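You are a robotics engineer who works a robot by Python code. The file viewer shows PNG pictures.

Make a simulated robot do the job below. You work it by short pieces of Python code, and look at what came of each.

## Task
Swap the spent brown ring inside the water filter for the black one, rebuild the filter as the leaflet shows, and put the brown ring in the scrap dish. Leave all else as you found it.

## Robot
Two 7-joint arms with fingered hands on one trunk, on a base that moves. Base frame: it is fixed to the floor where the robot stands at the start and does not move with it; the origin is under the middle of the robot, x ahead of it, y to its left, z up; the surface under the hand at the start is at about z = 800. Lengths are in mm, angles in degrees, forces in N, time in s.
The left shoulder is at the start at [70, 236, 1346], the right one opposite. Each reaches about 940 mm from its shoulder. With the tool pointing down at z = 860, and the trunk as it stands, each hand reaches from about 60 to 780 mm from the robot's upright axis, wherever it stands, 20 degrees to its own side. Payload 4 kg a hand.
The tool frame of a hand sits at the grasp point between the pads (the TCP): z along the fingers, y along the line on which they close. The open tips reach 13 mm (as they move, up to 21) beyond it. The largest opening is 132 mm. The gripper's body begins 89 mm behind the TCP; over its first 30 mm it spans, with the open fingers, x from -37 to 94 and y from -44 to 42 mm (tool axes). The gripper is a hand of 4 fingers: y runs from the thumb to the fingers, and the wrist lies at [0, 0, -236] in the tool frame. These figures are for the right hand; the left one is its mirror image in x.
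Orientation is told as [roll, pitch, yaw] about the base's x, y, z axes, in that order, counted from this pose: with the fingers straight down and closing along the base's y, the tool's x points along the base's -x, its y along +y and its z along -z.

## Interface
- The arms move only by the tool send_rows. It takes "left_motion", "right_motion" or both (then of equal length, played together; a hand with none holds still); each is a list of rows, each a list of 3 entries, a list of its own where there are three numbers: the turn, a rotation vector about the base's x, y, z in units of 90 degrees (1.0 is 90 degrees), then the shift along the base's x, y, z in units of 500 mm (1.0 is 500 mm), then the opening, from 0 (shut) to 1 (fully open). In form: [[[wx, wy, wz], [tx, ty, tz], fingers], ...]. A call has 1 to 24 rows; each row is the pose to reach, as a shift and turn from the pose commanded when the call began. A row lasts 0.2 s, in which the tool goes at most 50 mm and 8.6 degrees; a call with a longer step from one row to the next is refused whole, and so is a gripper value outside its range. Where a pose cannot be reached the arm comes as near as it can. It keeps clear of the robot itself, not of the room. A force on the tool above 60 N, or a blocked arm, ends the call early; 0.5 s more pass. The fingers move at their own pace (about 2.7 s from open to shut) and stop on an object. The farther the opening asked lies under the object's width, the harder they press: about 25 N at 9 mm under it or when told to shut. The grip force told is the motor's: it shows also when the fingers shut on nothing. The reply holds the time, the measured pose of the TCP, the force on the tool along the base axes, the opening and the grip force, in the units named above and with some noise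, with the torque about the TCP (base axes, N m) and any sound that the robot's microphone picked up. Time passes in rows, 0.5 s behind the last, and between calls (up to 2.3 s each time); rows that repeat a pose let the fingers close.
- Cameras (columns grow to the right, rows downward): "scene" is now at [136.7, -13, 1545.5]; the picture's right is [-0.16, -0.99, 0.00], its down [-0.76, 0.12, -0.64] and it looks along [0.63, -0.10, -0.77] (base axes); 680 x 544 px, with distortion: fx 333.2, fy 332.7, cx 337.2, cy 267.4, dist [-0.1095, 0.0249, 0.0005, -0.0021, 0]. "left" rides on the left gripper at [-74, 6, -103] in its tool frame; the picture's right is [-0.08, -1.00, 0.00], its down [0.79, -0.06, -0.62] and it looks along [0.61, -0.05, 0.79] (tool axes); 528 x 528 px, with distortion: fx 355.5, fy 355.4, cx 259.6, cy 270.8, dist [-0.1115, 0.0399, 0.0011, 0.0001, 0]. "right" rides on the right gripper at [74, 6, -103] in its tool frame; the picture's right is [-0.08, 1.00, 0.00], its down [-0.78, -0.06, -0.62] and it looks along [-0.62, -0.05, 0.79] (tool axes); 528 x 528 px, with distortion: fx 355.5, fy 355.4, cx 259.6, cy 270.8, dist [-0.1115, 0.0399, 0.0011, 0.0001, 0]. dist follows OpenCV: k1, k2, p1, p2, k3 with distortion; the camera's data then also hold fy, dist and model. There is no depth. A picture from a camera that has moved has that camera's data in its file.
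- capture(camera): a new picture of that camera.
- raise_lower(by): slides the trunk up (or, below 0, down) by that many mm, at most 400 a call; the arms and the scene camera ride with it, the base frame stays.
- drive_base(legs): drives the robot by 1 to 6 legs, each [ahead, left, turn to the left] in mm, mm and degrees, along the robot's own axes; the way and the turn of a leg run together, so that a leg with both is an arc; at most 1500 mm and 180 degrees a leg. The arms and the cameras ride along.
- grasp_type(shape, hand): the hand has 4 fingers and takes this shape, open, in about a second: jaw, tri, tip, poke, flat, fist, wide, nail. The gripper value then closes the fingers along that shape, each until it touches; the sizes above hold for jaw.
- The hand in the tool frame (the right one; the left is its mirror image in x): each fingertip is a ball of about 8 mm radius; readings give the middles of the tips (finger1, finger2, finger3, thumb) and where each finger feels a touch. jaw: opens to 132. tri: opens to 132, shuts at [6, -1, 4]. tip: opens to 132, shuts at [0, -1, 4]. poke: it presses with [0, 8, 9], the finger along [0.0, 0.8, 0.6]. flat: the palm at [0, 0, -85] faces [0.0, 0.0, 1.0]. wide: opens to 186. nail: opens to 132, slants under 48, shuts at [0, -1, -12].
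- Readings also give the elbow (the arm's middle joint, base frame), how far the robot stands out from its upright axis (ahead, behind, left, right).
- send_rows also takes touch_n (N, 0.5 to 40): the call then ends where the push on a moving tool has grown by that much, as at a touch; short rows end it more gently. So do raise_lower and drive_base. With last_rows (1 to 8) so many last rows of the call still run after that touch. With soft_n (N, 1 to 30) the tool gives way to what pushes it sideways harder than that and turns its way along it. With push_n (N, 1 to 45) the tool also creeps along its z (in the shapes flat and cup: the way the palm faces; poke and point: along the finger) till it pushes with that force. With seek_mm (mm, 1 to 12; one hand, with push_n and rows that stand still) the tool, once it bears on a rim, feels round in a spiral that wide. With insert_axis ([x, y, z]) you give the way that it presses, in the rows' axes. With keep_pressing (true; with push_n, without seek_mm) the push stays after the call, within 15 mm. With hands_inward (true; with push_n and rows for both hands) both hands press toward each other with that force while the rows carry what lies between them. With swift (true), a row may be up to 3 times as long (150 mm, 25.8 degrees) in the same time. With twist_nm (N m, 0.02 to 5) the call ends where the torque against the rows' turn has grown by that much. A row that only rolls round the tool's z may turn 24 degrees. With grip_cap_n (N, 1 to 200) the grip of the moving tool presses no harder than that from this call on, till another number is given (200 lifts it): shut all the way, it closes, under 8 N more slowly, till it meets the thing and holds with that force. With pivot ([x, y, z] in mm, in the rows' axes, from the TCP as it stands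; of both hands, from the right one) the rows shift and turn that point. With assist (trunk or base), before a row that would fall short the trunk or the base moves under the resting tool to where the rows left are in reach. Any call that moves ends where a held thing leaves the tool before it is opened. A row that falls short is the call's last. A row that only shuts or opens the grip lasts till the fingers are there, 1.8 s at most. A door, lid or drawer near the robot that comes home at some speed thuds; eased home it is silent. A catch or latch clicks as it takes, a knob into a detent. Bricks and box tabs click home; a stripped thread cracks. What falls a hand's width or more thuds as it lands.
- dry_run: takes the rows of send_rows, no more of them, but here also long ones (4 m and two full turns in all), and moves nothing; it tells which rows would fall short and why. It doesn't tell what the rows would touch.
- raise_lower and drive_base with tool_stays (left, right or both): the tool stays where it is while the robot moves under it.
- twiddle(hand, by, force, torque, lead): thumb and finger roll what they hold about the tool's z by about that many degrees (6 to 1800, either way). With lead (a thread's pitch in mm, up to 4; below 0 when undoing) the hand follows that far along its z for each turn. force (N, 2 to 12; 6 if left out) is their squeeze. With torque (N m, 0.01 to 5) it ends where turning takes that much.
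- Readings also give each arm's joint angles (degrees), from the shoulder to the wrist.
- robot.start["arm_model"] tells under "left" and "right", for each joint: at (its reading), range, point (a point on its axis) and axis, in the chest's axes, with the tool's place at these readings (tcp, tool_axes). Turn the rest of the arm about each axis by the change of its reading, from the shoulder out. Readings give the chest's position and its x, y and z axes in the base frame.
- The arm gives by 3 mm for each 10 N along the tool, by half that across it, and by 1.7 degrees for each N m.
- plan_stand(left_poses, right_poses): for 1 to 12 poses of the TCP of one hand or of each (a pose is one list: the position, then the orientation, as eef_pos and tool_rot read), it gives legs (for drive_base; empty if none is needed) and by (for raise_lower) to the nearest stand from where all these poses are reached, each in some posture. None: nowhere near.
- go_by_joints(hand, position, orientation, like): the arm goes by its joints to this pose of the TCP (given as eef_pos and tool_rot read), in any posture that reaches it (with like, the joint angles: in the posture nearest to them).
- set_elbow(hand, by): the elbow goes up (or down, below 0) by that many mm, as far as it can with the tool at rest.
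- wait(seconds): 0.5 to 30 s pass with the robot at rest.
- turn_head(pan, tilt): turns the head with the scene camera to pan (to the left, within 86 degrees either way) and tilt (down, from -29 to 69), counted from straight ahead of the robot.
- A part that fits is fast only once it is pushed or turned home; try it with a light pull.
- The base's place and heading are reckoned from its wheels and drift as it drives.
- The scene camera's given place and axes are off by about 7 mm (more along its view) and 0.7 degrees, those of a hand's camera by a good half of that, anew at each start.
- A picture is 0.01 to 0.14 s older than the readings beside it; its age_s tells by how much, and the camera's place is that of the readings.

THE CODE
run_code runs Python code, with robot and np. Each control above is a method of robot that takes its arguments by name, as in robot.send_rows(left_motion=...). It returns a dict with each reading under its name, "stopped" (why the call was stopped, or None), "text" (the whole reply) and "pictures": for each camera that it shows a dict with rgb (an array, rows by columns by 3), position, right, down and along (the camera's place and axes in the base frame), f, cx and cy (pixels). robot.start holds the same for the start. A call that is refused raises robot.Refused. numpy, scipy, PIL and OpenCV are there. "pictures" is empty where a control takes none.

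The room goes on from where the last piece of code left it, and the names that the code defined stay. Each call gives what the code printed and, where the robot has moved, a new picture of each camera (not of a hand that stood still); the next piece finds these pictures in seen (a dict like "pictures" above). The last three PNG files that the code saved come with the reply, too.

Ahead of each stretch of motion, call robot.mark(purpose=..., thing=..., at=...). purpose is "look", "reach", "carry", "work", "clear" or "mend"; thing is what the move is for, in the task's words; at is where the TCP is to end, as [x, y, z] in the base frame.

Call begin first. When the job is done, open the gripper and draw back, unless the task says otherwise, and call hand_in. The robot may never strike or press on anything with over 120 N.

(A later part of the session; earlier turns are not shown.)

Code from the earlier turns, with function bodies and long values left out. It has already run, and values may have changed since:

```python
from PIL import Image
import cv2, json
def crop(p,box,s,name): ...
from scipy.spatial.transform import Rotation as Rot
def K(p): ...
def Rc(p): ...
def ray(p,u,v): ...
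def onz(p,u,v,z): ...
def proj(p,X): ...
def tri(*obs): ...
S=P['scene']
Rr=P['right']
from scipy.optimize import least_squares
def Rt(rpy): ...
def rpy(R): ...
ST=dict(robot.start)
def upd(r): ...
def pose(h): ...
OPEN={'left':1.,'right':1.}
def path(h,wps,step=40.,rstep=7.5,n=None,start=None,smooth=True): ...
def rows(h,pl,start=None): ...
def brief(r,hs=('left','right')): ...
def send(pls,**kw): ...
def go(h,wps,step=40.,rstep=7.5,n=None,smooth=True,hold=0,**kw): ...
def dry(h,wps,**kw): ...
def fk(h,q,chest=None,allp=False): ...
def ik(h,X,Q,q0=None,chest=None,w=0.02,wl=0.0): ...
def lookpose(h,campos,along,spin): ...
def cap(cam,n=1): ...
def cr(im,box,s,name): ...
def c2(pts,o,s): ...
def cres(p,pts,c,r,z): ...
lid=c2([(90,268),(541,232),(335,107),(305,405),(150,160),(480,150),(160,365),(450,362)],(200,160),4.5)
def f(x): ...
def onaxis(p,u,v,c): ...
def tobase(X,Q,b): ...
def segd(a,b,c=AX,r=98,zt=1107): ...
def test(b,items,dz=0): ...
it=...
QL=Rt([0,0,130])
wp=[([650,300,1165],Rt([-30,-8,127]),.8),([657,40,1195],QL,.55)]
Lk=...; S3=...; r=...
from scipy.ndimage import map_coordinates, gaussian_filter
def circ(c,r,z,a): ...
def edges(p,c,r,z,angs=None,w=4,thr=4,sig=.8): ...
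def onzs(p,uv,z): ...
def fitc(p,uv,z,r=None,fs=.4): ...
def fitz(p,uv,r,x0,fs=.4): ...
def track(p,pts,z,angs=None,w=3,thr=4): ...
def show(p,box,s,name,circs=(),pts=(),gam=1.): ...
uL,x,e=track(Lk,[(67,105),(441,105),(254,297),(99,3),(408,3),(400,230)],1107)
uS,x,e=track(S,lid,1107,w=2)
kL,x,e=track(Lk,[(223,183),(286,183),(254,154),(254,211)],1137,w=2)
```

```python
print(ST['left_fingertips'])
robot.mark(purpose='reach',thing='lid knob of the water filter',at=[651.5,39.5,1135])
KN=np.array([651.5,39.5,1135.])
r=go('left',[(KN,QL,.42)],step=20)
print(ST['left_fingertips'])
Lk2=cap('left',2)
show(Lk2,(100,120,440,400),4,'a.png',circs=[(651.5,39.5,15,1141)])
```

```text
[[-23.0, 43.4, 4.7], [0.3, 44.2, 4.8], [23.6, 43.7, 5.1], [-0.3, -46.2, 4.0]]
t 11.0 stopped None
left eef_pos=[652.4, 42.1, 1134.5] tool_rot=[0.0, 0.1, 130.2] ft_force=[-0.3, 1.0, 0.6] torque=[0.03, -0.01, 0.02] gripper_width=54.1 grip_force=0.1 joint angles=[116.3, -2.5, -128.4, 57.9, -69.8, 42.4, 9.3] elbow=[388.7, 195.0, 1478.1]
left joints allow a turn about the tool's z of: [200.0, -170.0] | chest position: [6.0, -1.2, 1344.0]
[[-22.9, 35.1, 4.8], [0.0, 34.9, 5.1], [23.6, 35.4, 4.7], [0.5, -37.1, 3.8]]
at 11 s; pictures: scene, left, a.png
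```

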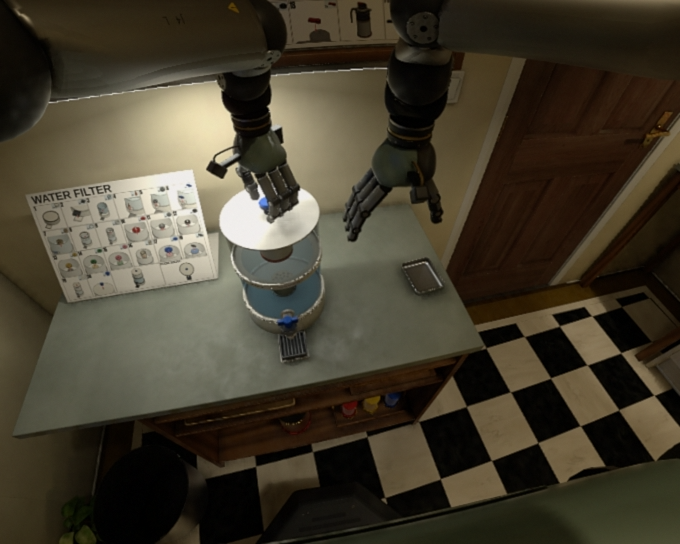

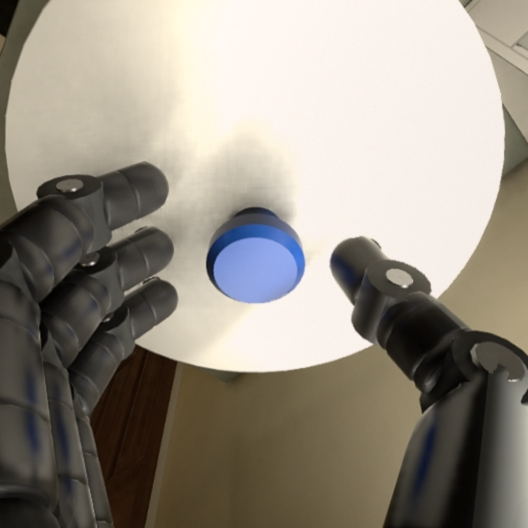

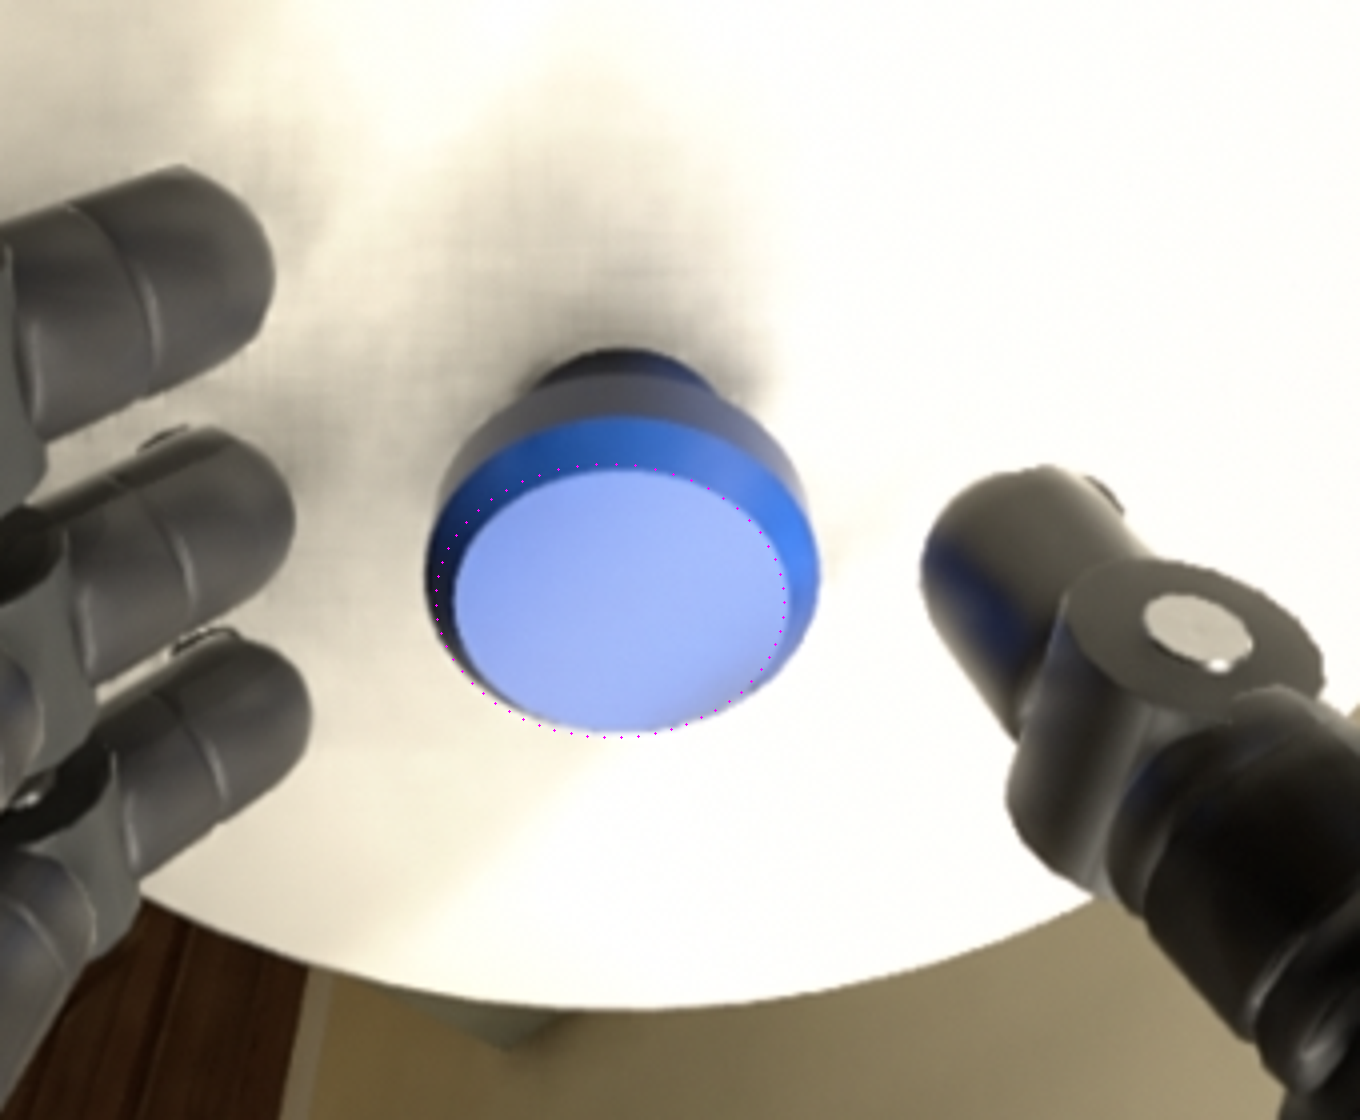

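```python
u2,x,e=track(Lk2,[(6,130),(504,125),(255,372),(45,5),(465,5),(420,305)],1111);print(x,e)
def joint(obs,x0):
    q=least_squares(lambda x:np.concatenate([np.linalg.norm(onzs(p,uv,x[3])[:,:2]-x[:2],axis=1)-x[2] for p,uv in obs]),x0,loss='cauchy',f_scale=.3);return q.x,np.median(abs(q.fun)).round(2)
print(joint([(Lk,uL),(Lk2,u2)],[651,40,99,1111]))
k1=c2([(262,575),(752,580),(508,353),(508,807),(340,413),(675,418)],(190,110),8)
k2=c2([(455,600),(789,603),(622,470),(622,735),(510,500),(735,502)],(100,120),4)
print(joint([(Lk,k1),(Lk2,k2)],[651,40,15,1141]))
for i in range(5):
    c=robot.capture(camera='left');print(c.keys() if i==0 else '',c.get('left_eef_pos'),c['pictures']['left']['position'])
R=Rt(ST['left_tool_rot']);t=np.array(ST['left_eef_pos'])
print(proj(Lk2,[t+R@np.array(f) for f in ST['left_fingertips']]), c2([(200,255),(228,505),(250,705),(1000,550)],(100,120),4))
```

```text
[651.5  40.5  99. ] 0.15
(array([ 651. ,   40.2,   99.4, 1110.9]), np.float64(0.18))
(array([ 651. ,   40.4,   14.3, 1142.6]), np.float64(0.14))
dict_keys(['stopped', 'text', 'taken', 'pictures']) None [ 599.6   95.4 1237.1]
 None [ 599.6   95.4 1237.1]
 None [ 599.6   95.4 1237.1]
 None [ 599.6   95.4 1237.1]
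 None [ 599.6   95.4 1237.1]
[[157.9 187.3]
 [164.3 244.5]
 [167.9 293.1]
 [357.7 259.6]] [(149.625, 183.375), (156.625, 245.875), (162.125, 295.875), (349.625, 257.125)]
at 11 s; pictures: none, as the robot has not moved
```

```python
CMD={'left':(np.array([650.8,42.3,1135.7]),QL),'right':(np.array(ST['right_eef_pos']),Rt(ST['right_tool_rot']))}
def meas(h): return np.array(ST[h+'_eef_pos'],float),Rt(ST[h+'_tool_rot'])
def pose(h): return CMD[h]
def send(pls,**kw):
    n=max(len(v) for v in pls.values())
    pls={h:v+[v[-1]]*(n-len(v)) for h,v in pls.items()}
    for i in range(0,n,24):
        r=upd(robot.send_rows(**{h+'_motion':rows(h,v[i:i+24],CMD[h]) for h,v in pls.items()},**kw))
        for h,v in pls.items():
            OPEN[h]=v[min(i+23,n-1)][2]; CMD[h]=v[min(i+23,n-1)][:2]
            if r['stopped'] or any(k in kw for k in('push_n','soft_n','seek_mm')): CMD[h]=meas(h)
        if r['stopped']: break
    brief(r,list(pls)); return r
def grip(h,g,n=1,dz=0,**kw):
    p,R=CMD[h]; return send({h:[(p+[0,0,dz],R,g)]*n},**kw)
r=grip('left',0.,n=2,dz=-2.5,grip_cap_n=18)
print(ST['left_fingertips'])
robot.mark(purpose='carry',thing='lid of the water filter',at=[560,330,835])
p,R=CMD['left']
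r=go('left',[(p+[0,0,14],None)],step=4,hold=3,touch_n=15)
```

```text
t 11.9 stopped None
left eef_pos=[650.9, 42.2, 1132.2] tool_rot=[0.0, 0.1, 130.2] ft_force=[0.0, 0.1, -0.1] torque=[0.01, -0.04, 0.0] gripper_width=37.4 grip_force=0.2 joint angles=[116.1, -2.1, -128.1, 58.5, -69.7, 41.8, 9.6] elbow=[388.1, 197.1, 1480.4]
left joints allow a turn about the tool's z of: [200.0, -170.0] | chest position: [6.0, -1.3, 1344.0]
[[-23.4, 26.2, 5.2], [-0.2, 26.7, 5.5], [23.6, 26.5, 5.5], [0.3, -29.0, 3.4]]
t 14.1 stopped None
left eef_pos=[651.6, 42.7, 1147.9] tool_rot=[0.0, 0.1, 130.2] ft_force=[0.0, -0.4, 1.7] torque=[-0.02, 0.02, -0.03] gripper_width=9.6 grip_force=5.2 joint angles=[117.4, -2.7, -128.7, 57.3, -70.8, 43.9, 8.3] elbow=[384.7, 191.8, 1488.1]
left_mean force: [-0.56, -0.76, 0.68] | left_touch: [-, [0.7, 13.5, 13.4], -, -] | right_mean force: [0.08, 0.0, -0.04] | left joints allow a turn about the tool's z of: [200.0, -170.0] | chest position: [5.4, -1.6, 1344.0]
at 14 s; pictures: scene, left
```

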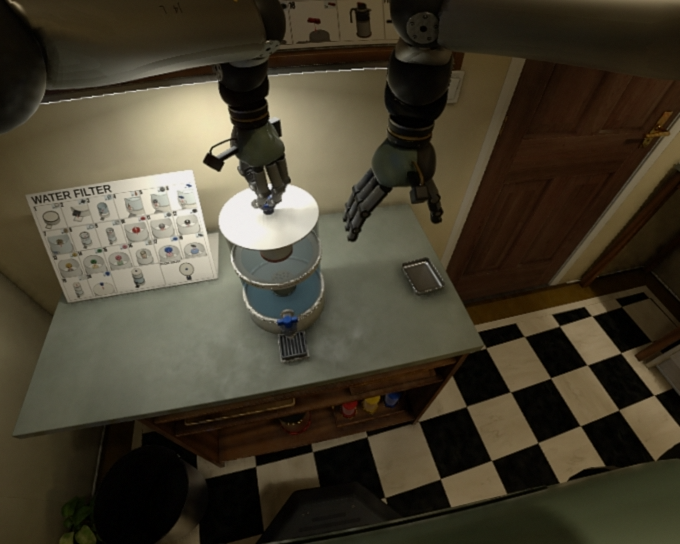

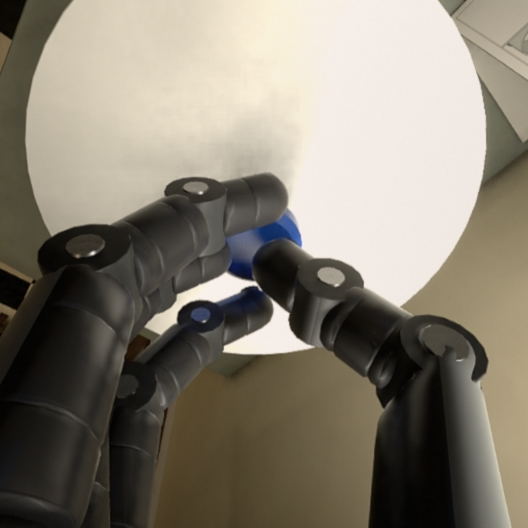

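```python
robot.mark(purpose='mend',thing='lid knob of the water filter',at=[651,42,1132])
r=grip('left',.38)
r=go('left',[([650.8,42.3,1132.5],None)],step=8)
r=grip('left',0.,grip_cap_n=18)
if ST['left_grip_force']<10: r=grip('left',0.,n=3)
print(ST['left_fingertips'])
```

```text
t 15.2 stopped None
left eef_pos=[652.1, 43.3, 1146.5] tool_rot=[0.0, 0.1, 130.2] ft_force=[-1.2, 0.6, -0.6] torque=[-0.04, -0.01, -0.02] gripper_width=49.2 grip_force=0.1 joint angles=[117.4, -2.6, -128.6, 57.5, -70.8, 43.6, 8.4] elbow=[383.8, 194.3, 1485.8]
left_mean force: [0.0, -0.35, 0.93] | right_mean force: [0.13, 0.05, 0.11] | left joints allow a turn about the tool's z of: [200.0, -170.0] | chest position: [5.8, -1.3, 1344.0]
t 16.2 stopped None
left eef_pos=[651.9, 42.3, 1132.3] tool_rot=[0.0, 0.1, 130.2] ft_force=[0.8, -0.3, -1.1] torque=[-0.02, 0.01, 0.02] gripper_width=49.7 grip_force=0.0 joint angles=[116.1, -2.0, -127.9, 58.4, -69.9, 41.7, 9.4] elbow=[391.4, 198.7, 1478.7]
left joints allow a turn about the tool's z of: [200.0, -170.0] | chest position: [6.0, -1.2, 1344.0]
t 17.7 stopped None
left eef_pos=[652.0, 42.2, 1132.5] tool_rot=[0.0, 0.1, 130.2] ft_force=[0.0, -0.1, -0.3] torque=[0.03, -0.02, 0.02] gripper_width=25.1 grip_force=0.1 joint angles=[116.1, -2.0, -128.0, 58.4, -69.9, 41.7, 9.4] elbow=[388.3, 198.2, 1479.4]
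left_mean force: [0.21, 0.1, 0.18] | right_mean force: [0.03, -0.09, -0.08] | left joints allow a turn about the tool's z of: [200.0, -170.0] | chest position: [6.0, -1.2, 1344.0]
t 18.8 stopped None
left eef_pos=[652.3, 42.3, 1131.9] tool_rot=[0.0, 0.1, 130.1] ft_force=[1.7, 0.2, 0.2] torque=[-0.03, 0.03, -0.06] gripper_width=22.2 grip_force=12.5 joint angles=[116.1, -2.0, -128.0, 58.4, -69.9, 41.8, 9.3] elbow=[390.4, 200.1, 1479.9]
left_mean force: [0.5, 0.0, -0.01] | left_touch: [-, [0.3, 16.7, 5.3], [17.3, 8.7, 4.9], [0.4, -16.2, 3.2]] | right_mean force: [0.33, -0.07, 0.02] | left joints allow a turn about the tool's z of: [200.0, -170.0] | chest position: [6.2, -0.9, 1344.7]
[[-23.1, 1.8, 3.1], [1.0, 23.0, 5.6], [23.6, 11.5, 4.9], [-0.4, -23.9, 2.8]]
at 19 s; pictures: scene, left
```

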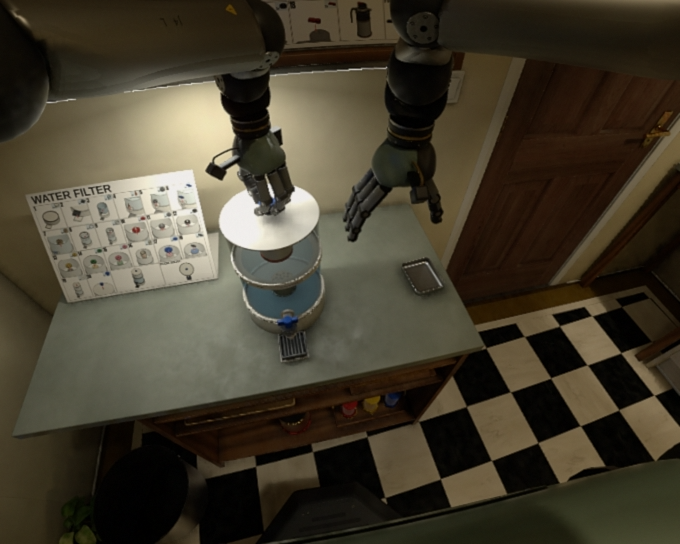

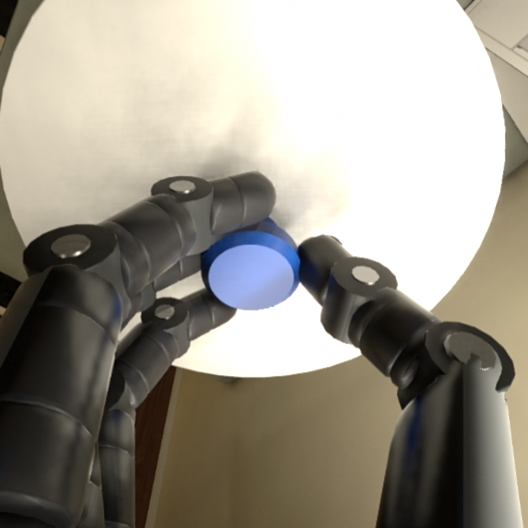

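```python
LID_GRIP=(CMD['left'][0].copy(),meas('left')[0].copy()); Lk3=cap('left',3)
robot.mark(purpose='carry',thing='lid of the water filter',at=[560,330,830])
p,R=CMD['left']
r=go('left',[(p+[0,0,22],None)],step=5,hold=2,touch_n=14)
```

```text
t 20.6 stopped None
left eef_pos=[650.2, 44.5, 1153.1] tool_rot=[0.0, 0.1, 130.2] ft_force=[0.0, 0.8, -1.5] torque=[-0.01, 0.0, -0.01] gripper_width=18.7 grip_force=17.9 joint angles=[118.0, -2.4, -128.2, 57.7, -71.5, 43.9, 8.1] elbow=[386.6, 194.7, 1489.4]
left_mean force: [0.04, 0.32, -1.8] | left_touch: [-, [1.2, 18.2, 5.0], [18.3, 9.2, 5.9], [1.0, -14.7, 3.2]] | right_mean force: [0.08, -0.13, 0.52] | left joints allow a turn about the tool's z of: [200.0, -170.0] | chest position: [5.9, -0.9, 1344.7]
at 21 s; pictures: scene, left
```

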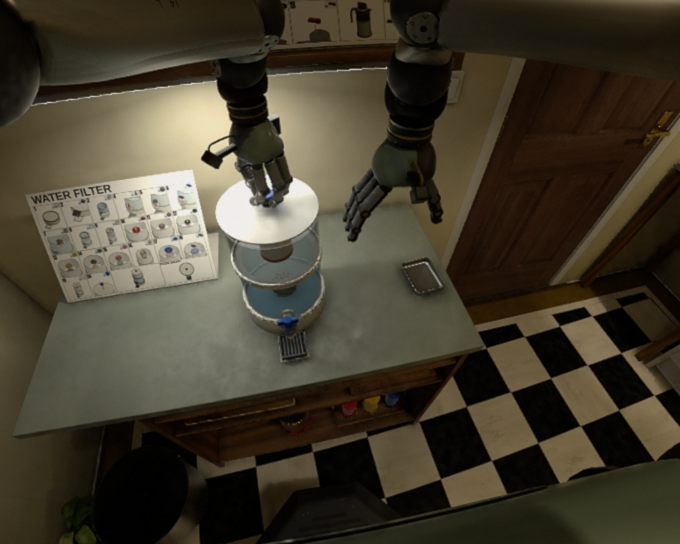

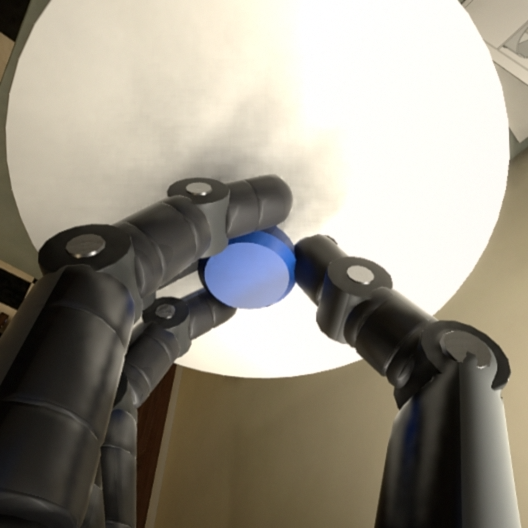

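```python
wp=[([650,50,1180],None),([610,250,1175],None),([570,325,1090],None),([560,330,868],None)]
r=dry('left',wp)
r=go('left',wp,step=35)
if not r['stopped']:
    r=go('left',[([560,330,822],None)],step=4,smooth=False,touch_n=3)
```

```text
16 every row is in reach
left fingertips at the last pose, as now bent (base frame): [[548.0, 350.0, 866.0], [543.0, 315.0, 861.0], [566.0, 305.0, 862.0], [577.0, 345.0, 864.0]]
t 25.4 stopped None
left eef_pos=[559.6, 327.4, 869.3] tool_rot=[0.0, 0.1, 130.2] ft_force=[-0.1, -0.8, -1.7] torque=[-0.03, 0.0, -0.03] gripper_width=17.8 grip_force=17.7 joint angles=[92.5, 41.5, -125.9, 83.4, -55.9, 5.3, -6.7] elbow=[348.3, 448.0, 1337.8]
left_touch: [-, [2.1, 18.5, 4.3], [17.7, 9.2, 4.3], [0.8, -16.1, 3.1]] | left joints allow a turn about the tool's z of: [170.0, -190.0] | chest position: [6.1, 0.3, 1343.5]
t 27.9 stopped stopped in row 10 (left hand): the force on the tool changed by as much as was asked; the commanded pose now lies on the row's line, as far along as the tool got
left eef_pos=[561.6, 330.4, 836.0] tool_rot=[0.1, 0.2, 130.2] ft_force=[0.4, -0.6, -0.7] torque=[-0.04, 0.0, 0.0] gripper_width=18.5 grip_force=17.7 joint angles=[88.5, 40.0, -126.0, 79.6, -53.0, 4.9, -8.2] elbow=[351.5, 438.1, 1316.5]
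left_touch: [-, [1.9, 18.1, 4.7], [17.6, 8.7, 4.6], [1.5, -16.2, 2.8]] | left joints allow a turn about the tool's z of: [170.0, -200.0] | chest position: [6.3, 0.3, 1343.5] | stopped in row 10 (left hand): the force on the tool changed by as much as was asked; the commanded pose now lies on the row's line, as far along as the tool got
at 28 s; pictures: scene, left
```

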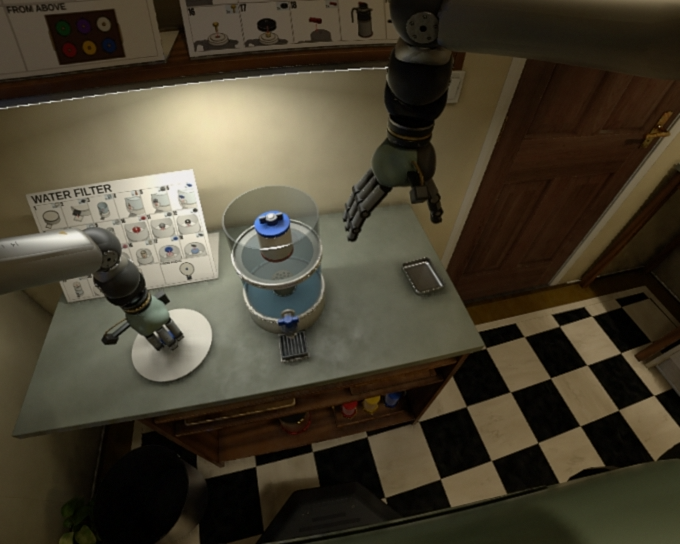

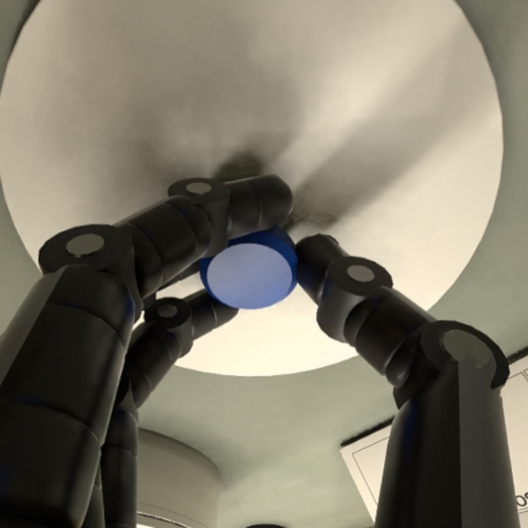

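```python
LID_PARK=meas('left')[0].copy()
robot.mark(purpose='clear',thing='lid of the water filter',at=[562,330,900])
r=grip('left',.36)
S4=cap('scene',6)
show(S4,(210,175,340,345),7,'a.png',gam=.8)
for n,(u,v) in dict(nut=(271.5,217),blue=(272,223)).items(): print(n,onaxis(S4,u,v,np.array([655,38.5])))
```

```text
t 29.6 stopped None
left eef_pos=[561.2, 330.6, 836.4] tool_rot=[0.0, 0.1, 130.2] ft_force=[0.1, 0.4, 1.6] torque=[-0.01, -0.02, 0.01] gripper_width=49.4 grip_force=0.1 joint angles=[88.5, 40.1, -126.0, 79.6, -53.1, 4.9, -8.1] elbow=[351.9, 439.7, 1320.1]
left_mean force: [0.03, -0.1, -0.13] | right_mean force: [0.2, -0.16, 0.2] | left joints allow a turn about the tool's z of: [170.0, -200.0] | chest position: [5.9, 0.3, 1343.5]
nut [ 655.2   36.7 1095.3]
blue [ 655.    38.  1079.2]
at 30 s; pictures: scene, left, a.png
```

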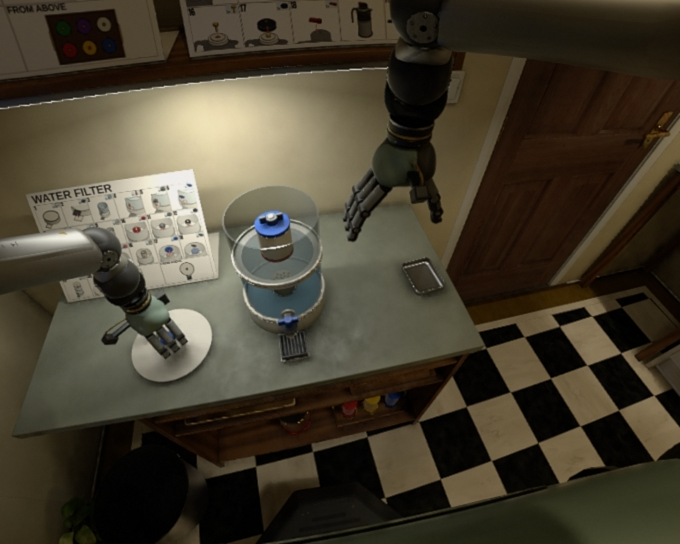

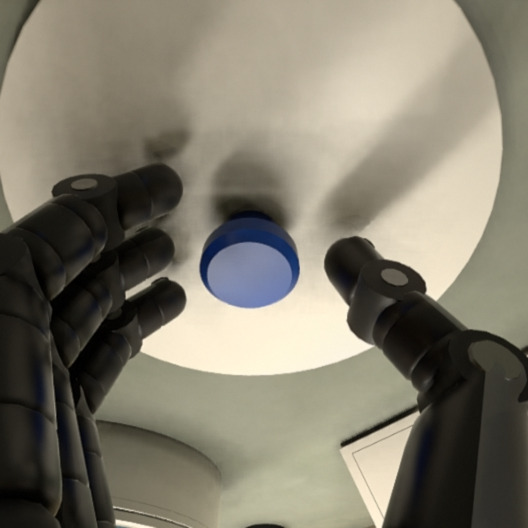

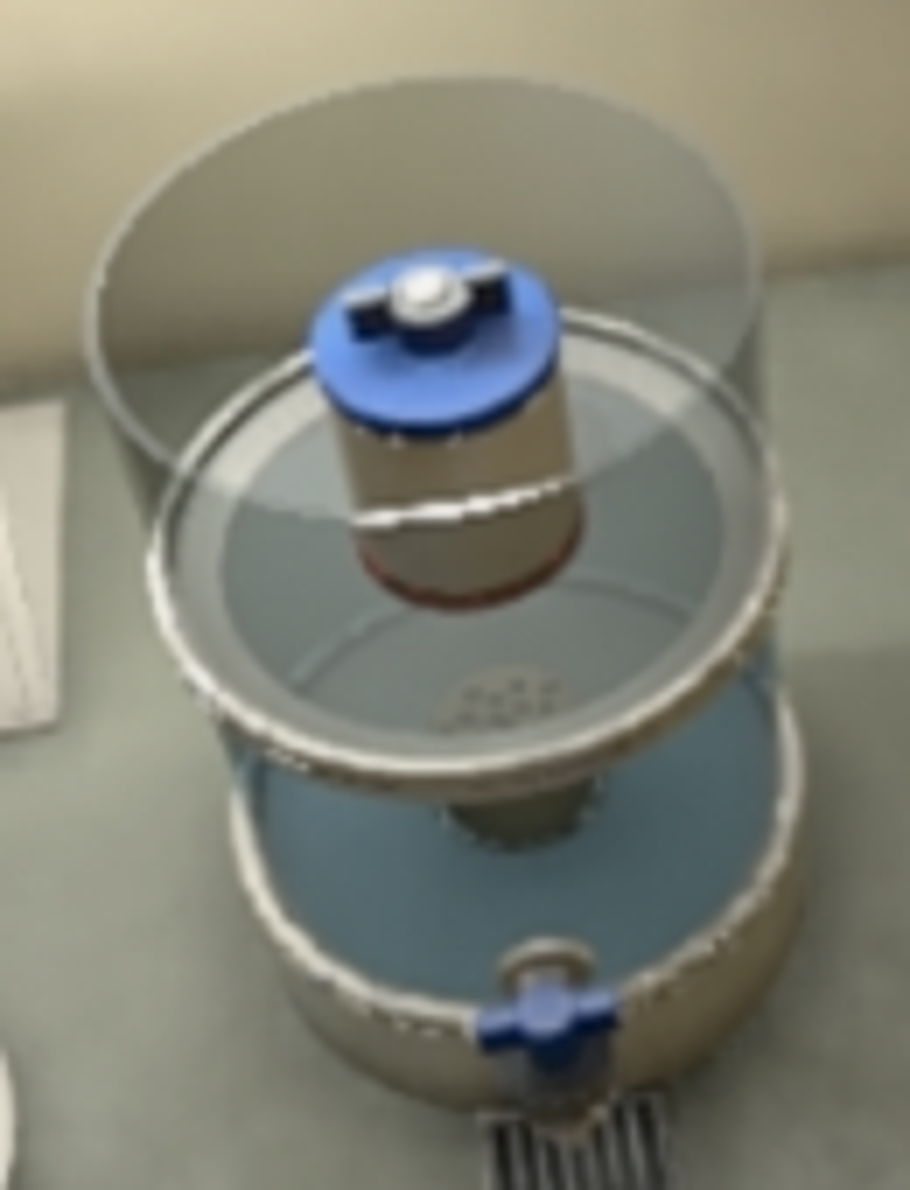

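```python
AX=np.array([654.,40.])
tgt=np.array([654,40,1075.]);al=np.array([.36,-.85,-.38]);al/=np.linalg.norm(al)
XL,QLv=lookpose('left',tgt-al*325,al,-180)
print(XL,rpy(QLv),np.linalg.norm(XL[:2]-AX))
wl=[([561,330,900],None,.4),([575,290,1060],None,.8),(XL,QLv,.9)]
r=dry('left',wl)
q,e=ik('left',XL,QLv,wl=1);print(q,e,fk('left',q,allp=True)[2][3:6])
wr=[([654,40,1150],Rt([0,0,93]),.36)]
r=dry('right',wr)
for z in (1150,1090,1020):
    q,e=ik('right',np.array([654,40,z]),Rt([0,0,93]),wl=1);print(q,e,fk('right',q,allp=True)[2][3])
```

```text
[ 582.   209.9 1144.5] [ -2.5  29.5 107.7] 184.55023642509485
13 every row is in reach
left fingertips at the last pose, as now bent (base frame): [[546.0, 217.0, 1129.0], [550.0, 196.0, 1140.0], [558.0, 178.0, 1152.0], [614.0, 220.0, 1145.0]]
[ 112.3   56.1 -107.6  102.4  -59.2   21.6  -18.3] 0.004152274785509132 [array([ 276.8,  507.3, 1417.7]), array([ 499.2,  333.9, 1417.1]), array([ 536.7,  317.2, 1350.2])]
14 every row is in reach
right fingertips at the last pose, as now bent (base frame): [[580.0, 15.0, 1146.0], [579.0, 38.0, 1146.0], [578.0, 61.0, 1146.0], [728.0, 45.0, 1147.0]]
[ 120.2  -18.2 -147.    50.2  -46.9   62.3  -14.3] 0.08362934577164585 [ 365.1 -110.8 1484.1]
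[ 114.6  -17.5 -146.1   51.2  -45.6   55.6  -13.1] 0.06395420085118166 [ 378.5 -114.5 1455.6]
[ 106.3  -17.7 -145.9   48.3  -45.9   49.5  -14.3] 0.06642284148455452 [ 390.7 -112.8 1410.2]
at 30 s; pictures: scene
```

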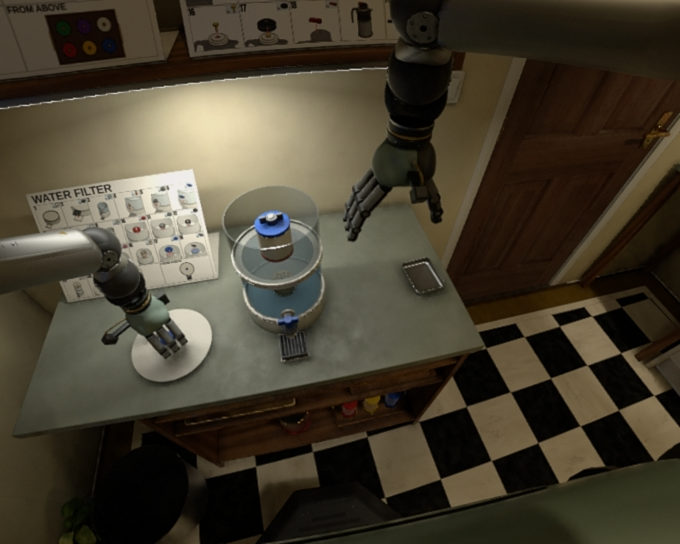

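```python
W=(105.,-130.,15.)
def arc(to):
    x,y,h=ST['robot x, y, heading'];d=Rot.from_euler('z',-h,degrees=True).apply([to[0]-x,to[1]-y,0])[:2];t=np.radians(to[2]-h)
    V=np.eye(2) if abs(t)<1e-6 else np.array([[np.sin(t),-(1-np.cos(t))],[1-np.cos(t),np.sin(t)]])/t
    return [*np.linalg.solve(V,d).round(1).tolist(),round(float(to[2]-h),2)]
xl,ql,_=tobase(XL,QLv,W);xr,qr,_=tobase([654,40,1155],Rt([0,0,93]),W)
CMD['left']=(np.array([560,330,836.]),QL)
wl=[([560,330,900],None,.4),([555,290,1060],None,.8),(xl,ql,.9)]
wr=[(xr,qr,.36)]
r1=dry('left',wl);r2=dry('right',wr)
if 'every row' in r1['text'] and 'every row' in r2['text']:
    robot.mark(purpose='reach',thing='wing nut in the water filter',at=[654,40,1155])
    pl=path('left',wl);pr=path('right',wr);n=max(len(pl),len(pr))
    r=send({'left':path('left',wl,n=n),'right':path('right',wr,n=n)})
    Sa=cap('scene',4);La=cap('left',3);Ra=cap('right',3)
    print(arc(W))
```

```text
14 every row is in reach
left fingertips at the last pose, as now bent (base frame): [[518.0, 220.0, 1129.0], [516.0, 200.0, 1140.0], [519.0, 180.0, 1152.0], [583.0, 206.0, 1145.0]]
12 every row is in reach
right fingertips at the last pose, as now bent (base frame): [[496.0, 16.0, 1151.0], [501.0, 39.0, 1151.0], [505.0, 61.0, 1151.0], [646.0, 8.0, 1152.0]]
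t 33.6 stopped None
left eef_pos=[549.1, 204.5, 1145.4] tool_rot=[-2.4, 29.8, 93.0] ft_force=[0.1, -0.2, -0.7] torque=[0.02, -0.01, -0.02] gripper_width=118.2 grip_force=0.2 joint angles=[114.6, 56.4, -109.9, 103.8, -60.5, 29.1, -31.2] elbow=[270.3, 505.6, 1422.3]
right eef_pos=[571.4, 25.7, 1154.8] tool_rot=[0.2, -0.2, 77.9] ft_force=[0.2, -0.4, 0.3] torque=[0.04, -0.01, 0.0] gripper_width=47.7 grip_force=0.1 joint angles=[126.0, -3.1, -125.9, 77.9, -59.6, 42.7, 3.2] elbow=[358.9, -195.5, 1532.9]
left joints allow a turn about the tool's z of: [150.0, -210.0] | right joints allow a turn about the tool's z of: [180.0, -190.0] | chest position: [6.0, 1.6, 1343.6]
[86.5, -145.0, 15.0]
at 34 s; pictures: scene, right, left
```

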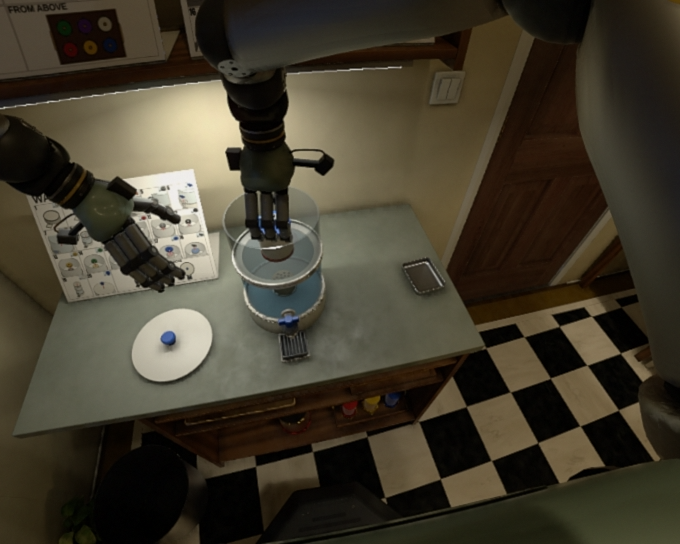

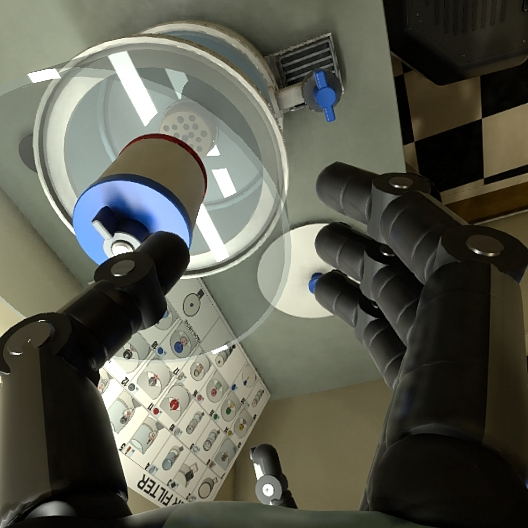

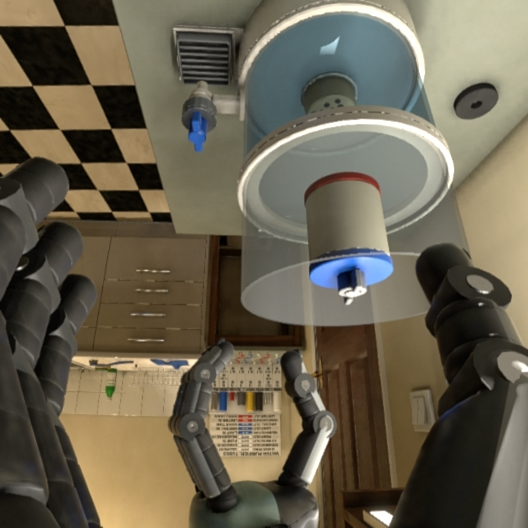

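```python
def drive(legs,**kw):
    b0=np.array(ST['robot x, y, heading'],float)
    r=upd(robot.drive_base(legs=legs,**kw));brief(r)
    b1=np.array(ST['robot x, y, heading'],float);print(b0,b1)
    for h in CMD: CMD[h]=meas(h)
    return r
r=drive([arc(W)])
Sb=cap('scene',4);Lb=cap('left',3);Rb=cap('right',3)
```

```text
t 35.7 stopped None
left eef_pos=[583.5, 205.7, 1144.5] tool_rot=[-2.3, 29.8, 107.4] ft_force=[-0.5, -0.2, -0.7] torque=[0.01, 0.02, -0.01] gripper_width=118.2 grip_force=0.0 joint angles=[114.7, 56.5, -109.9, 103.8, -60.6, 29.2, -31.2] elbow=[239.9, 432.3, 1424.6]
right eef_pos=[651.9, 36.0, 1154.0] tool_rot=[0.1, -0.1, 92.5] ft_force=[0.3, -0.1, -0.1] torque=[0.04, 0.02, -0.01] gripper_width=47.7 grip_force=0.0 joint angles=[126.1, -3.2, -126.0, 77.9, -59.8, 42.8, 3.2] elbow=[497.6, -224.0, 1531.9]
chest position: [107.5, -128.0, 1343.8]
[ 0.6  2.1 -0. ] [ 102.5 -131.7   14.5]
at 36 s; pictures: scene, right, left
```

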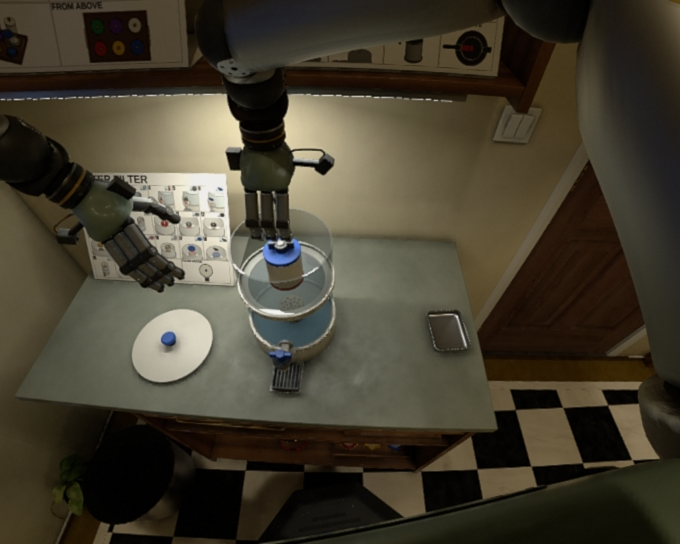

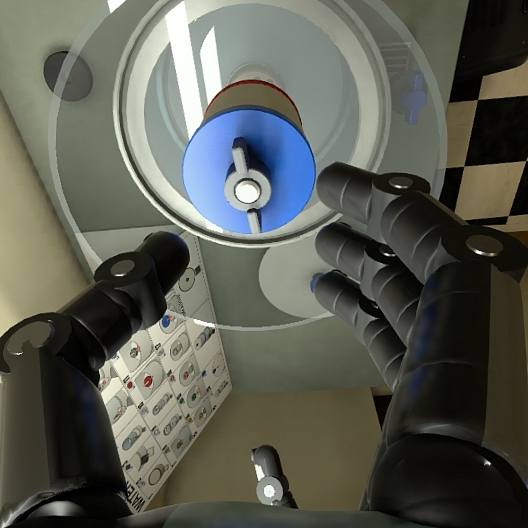

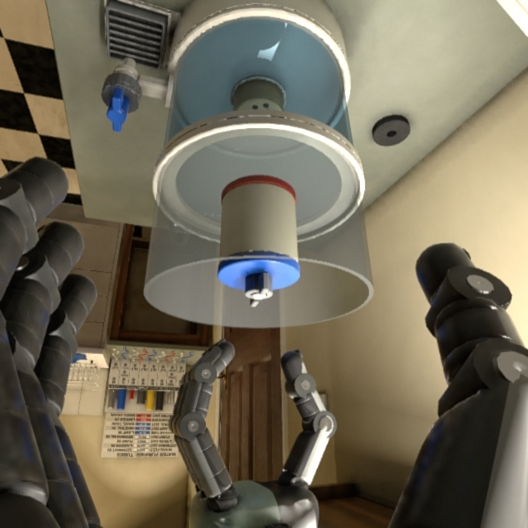

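```python
STb=dict(ST)
def toolcam(p,st,h):
    R=Rt(st[h+'_tool_rot']);t=np.array(st[h+'_eef_pos']);q=dict(p)
    q['position']=R.T@(p['position']-t)
    for k in('right','down','along'): q[k]=R.T@p[k]
    return q
def sph(p,c,r,a):
    d=c-p['position'];D=np.linalg.norm(d);d/=D
    e1=p['right']-d*(d@p['right']);e1/=np.linalg.norm(e1);e2=np.cross(d,e1)
    rr=r*np.sqrt(1-(r/D)**2);cc=c-d*r*r/D
    return proj(p,cc+rr*(np.cos(a)[:,None]*e1+np.sin(a)[:,None]*e2))
q=toolcam(Rb,STb,'right');print(q['position'],STb['right_fingertips'])
pts=np.concatenate([sph(q,np.array(f),8,np.radians(np.arange(0,360,15))) for f in STb['right_fingertips']])
show(Rb,(130,70,420,340),5,'a.png',pts=pts,gam=.7)
q=toolcam(Rr,robot.start,'right')
pts=np.concatenate([sph(q,np.array(f),8,np.radians(np.arange(0,360,15))) for f in robot.start['right_fingertips']])
show(Rr,(0,140,528,340),3,'b.png',pts=pts,gam=.5)
show(Lb,(130,160,390,440),5,'c.png',gam=.8)
```

```text
[  74.7    5.6 -105. ] [[22.4, 32.0, 4.6], [-0.2, 31.5, 4.9], [-23.4, 31.6, 4.9], [0.4, -32.5, 3.0]]
at 36 s; pictures: a.png, b.png, c.png
```

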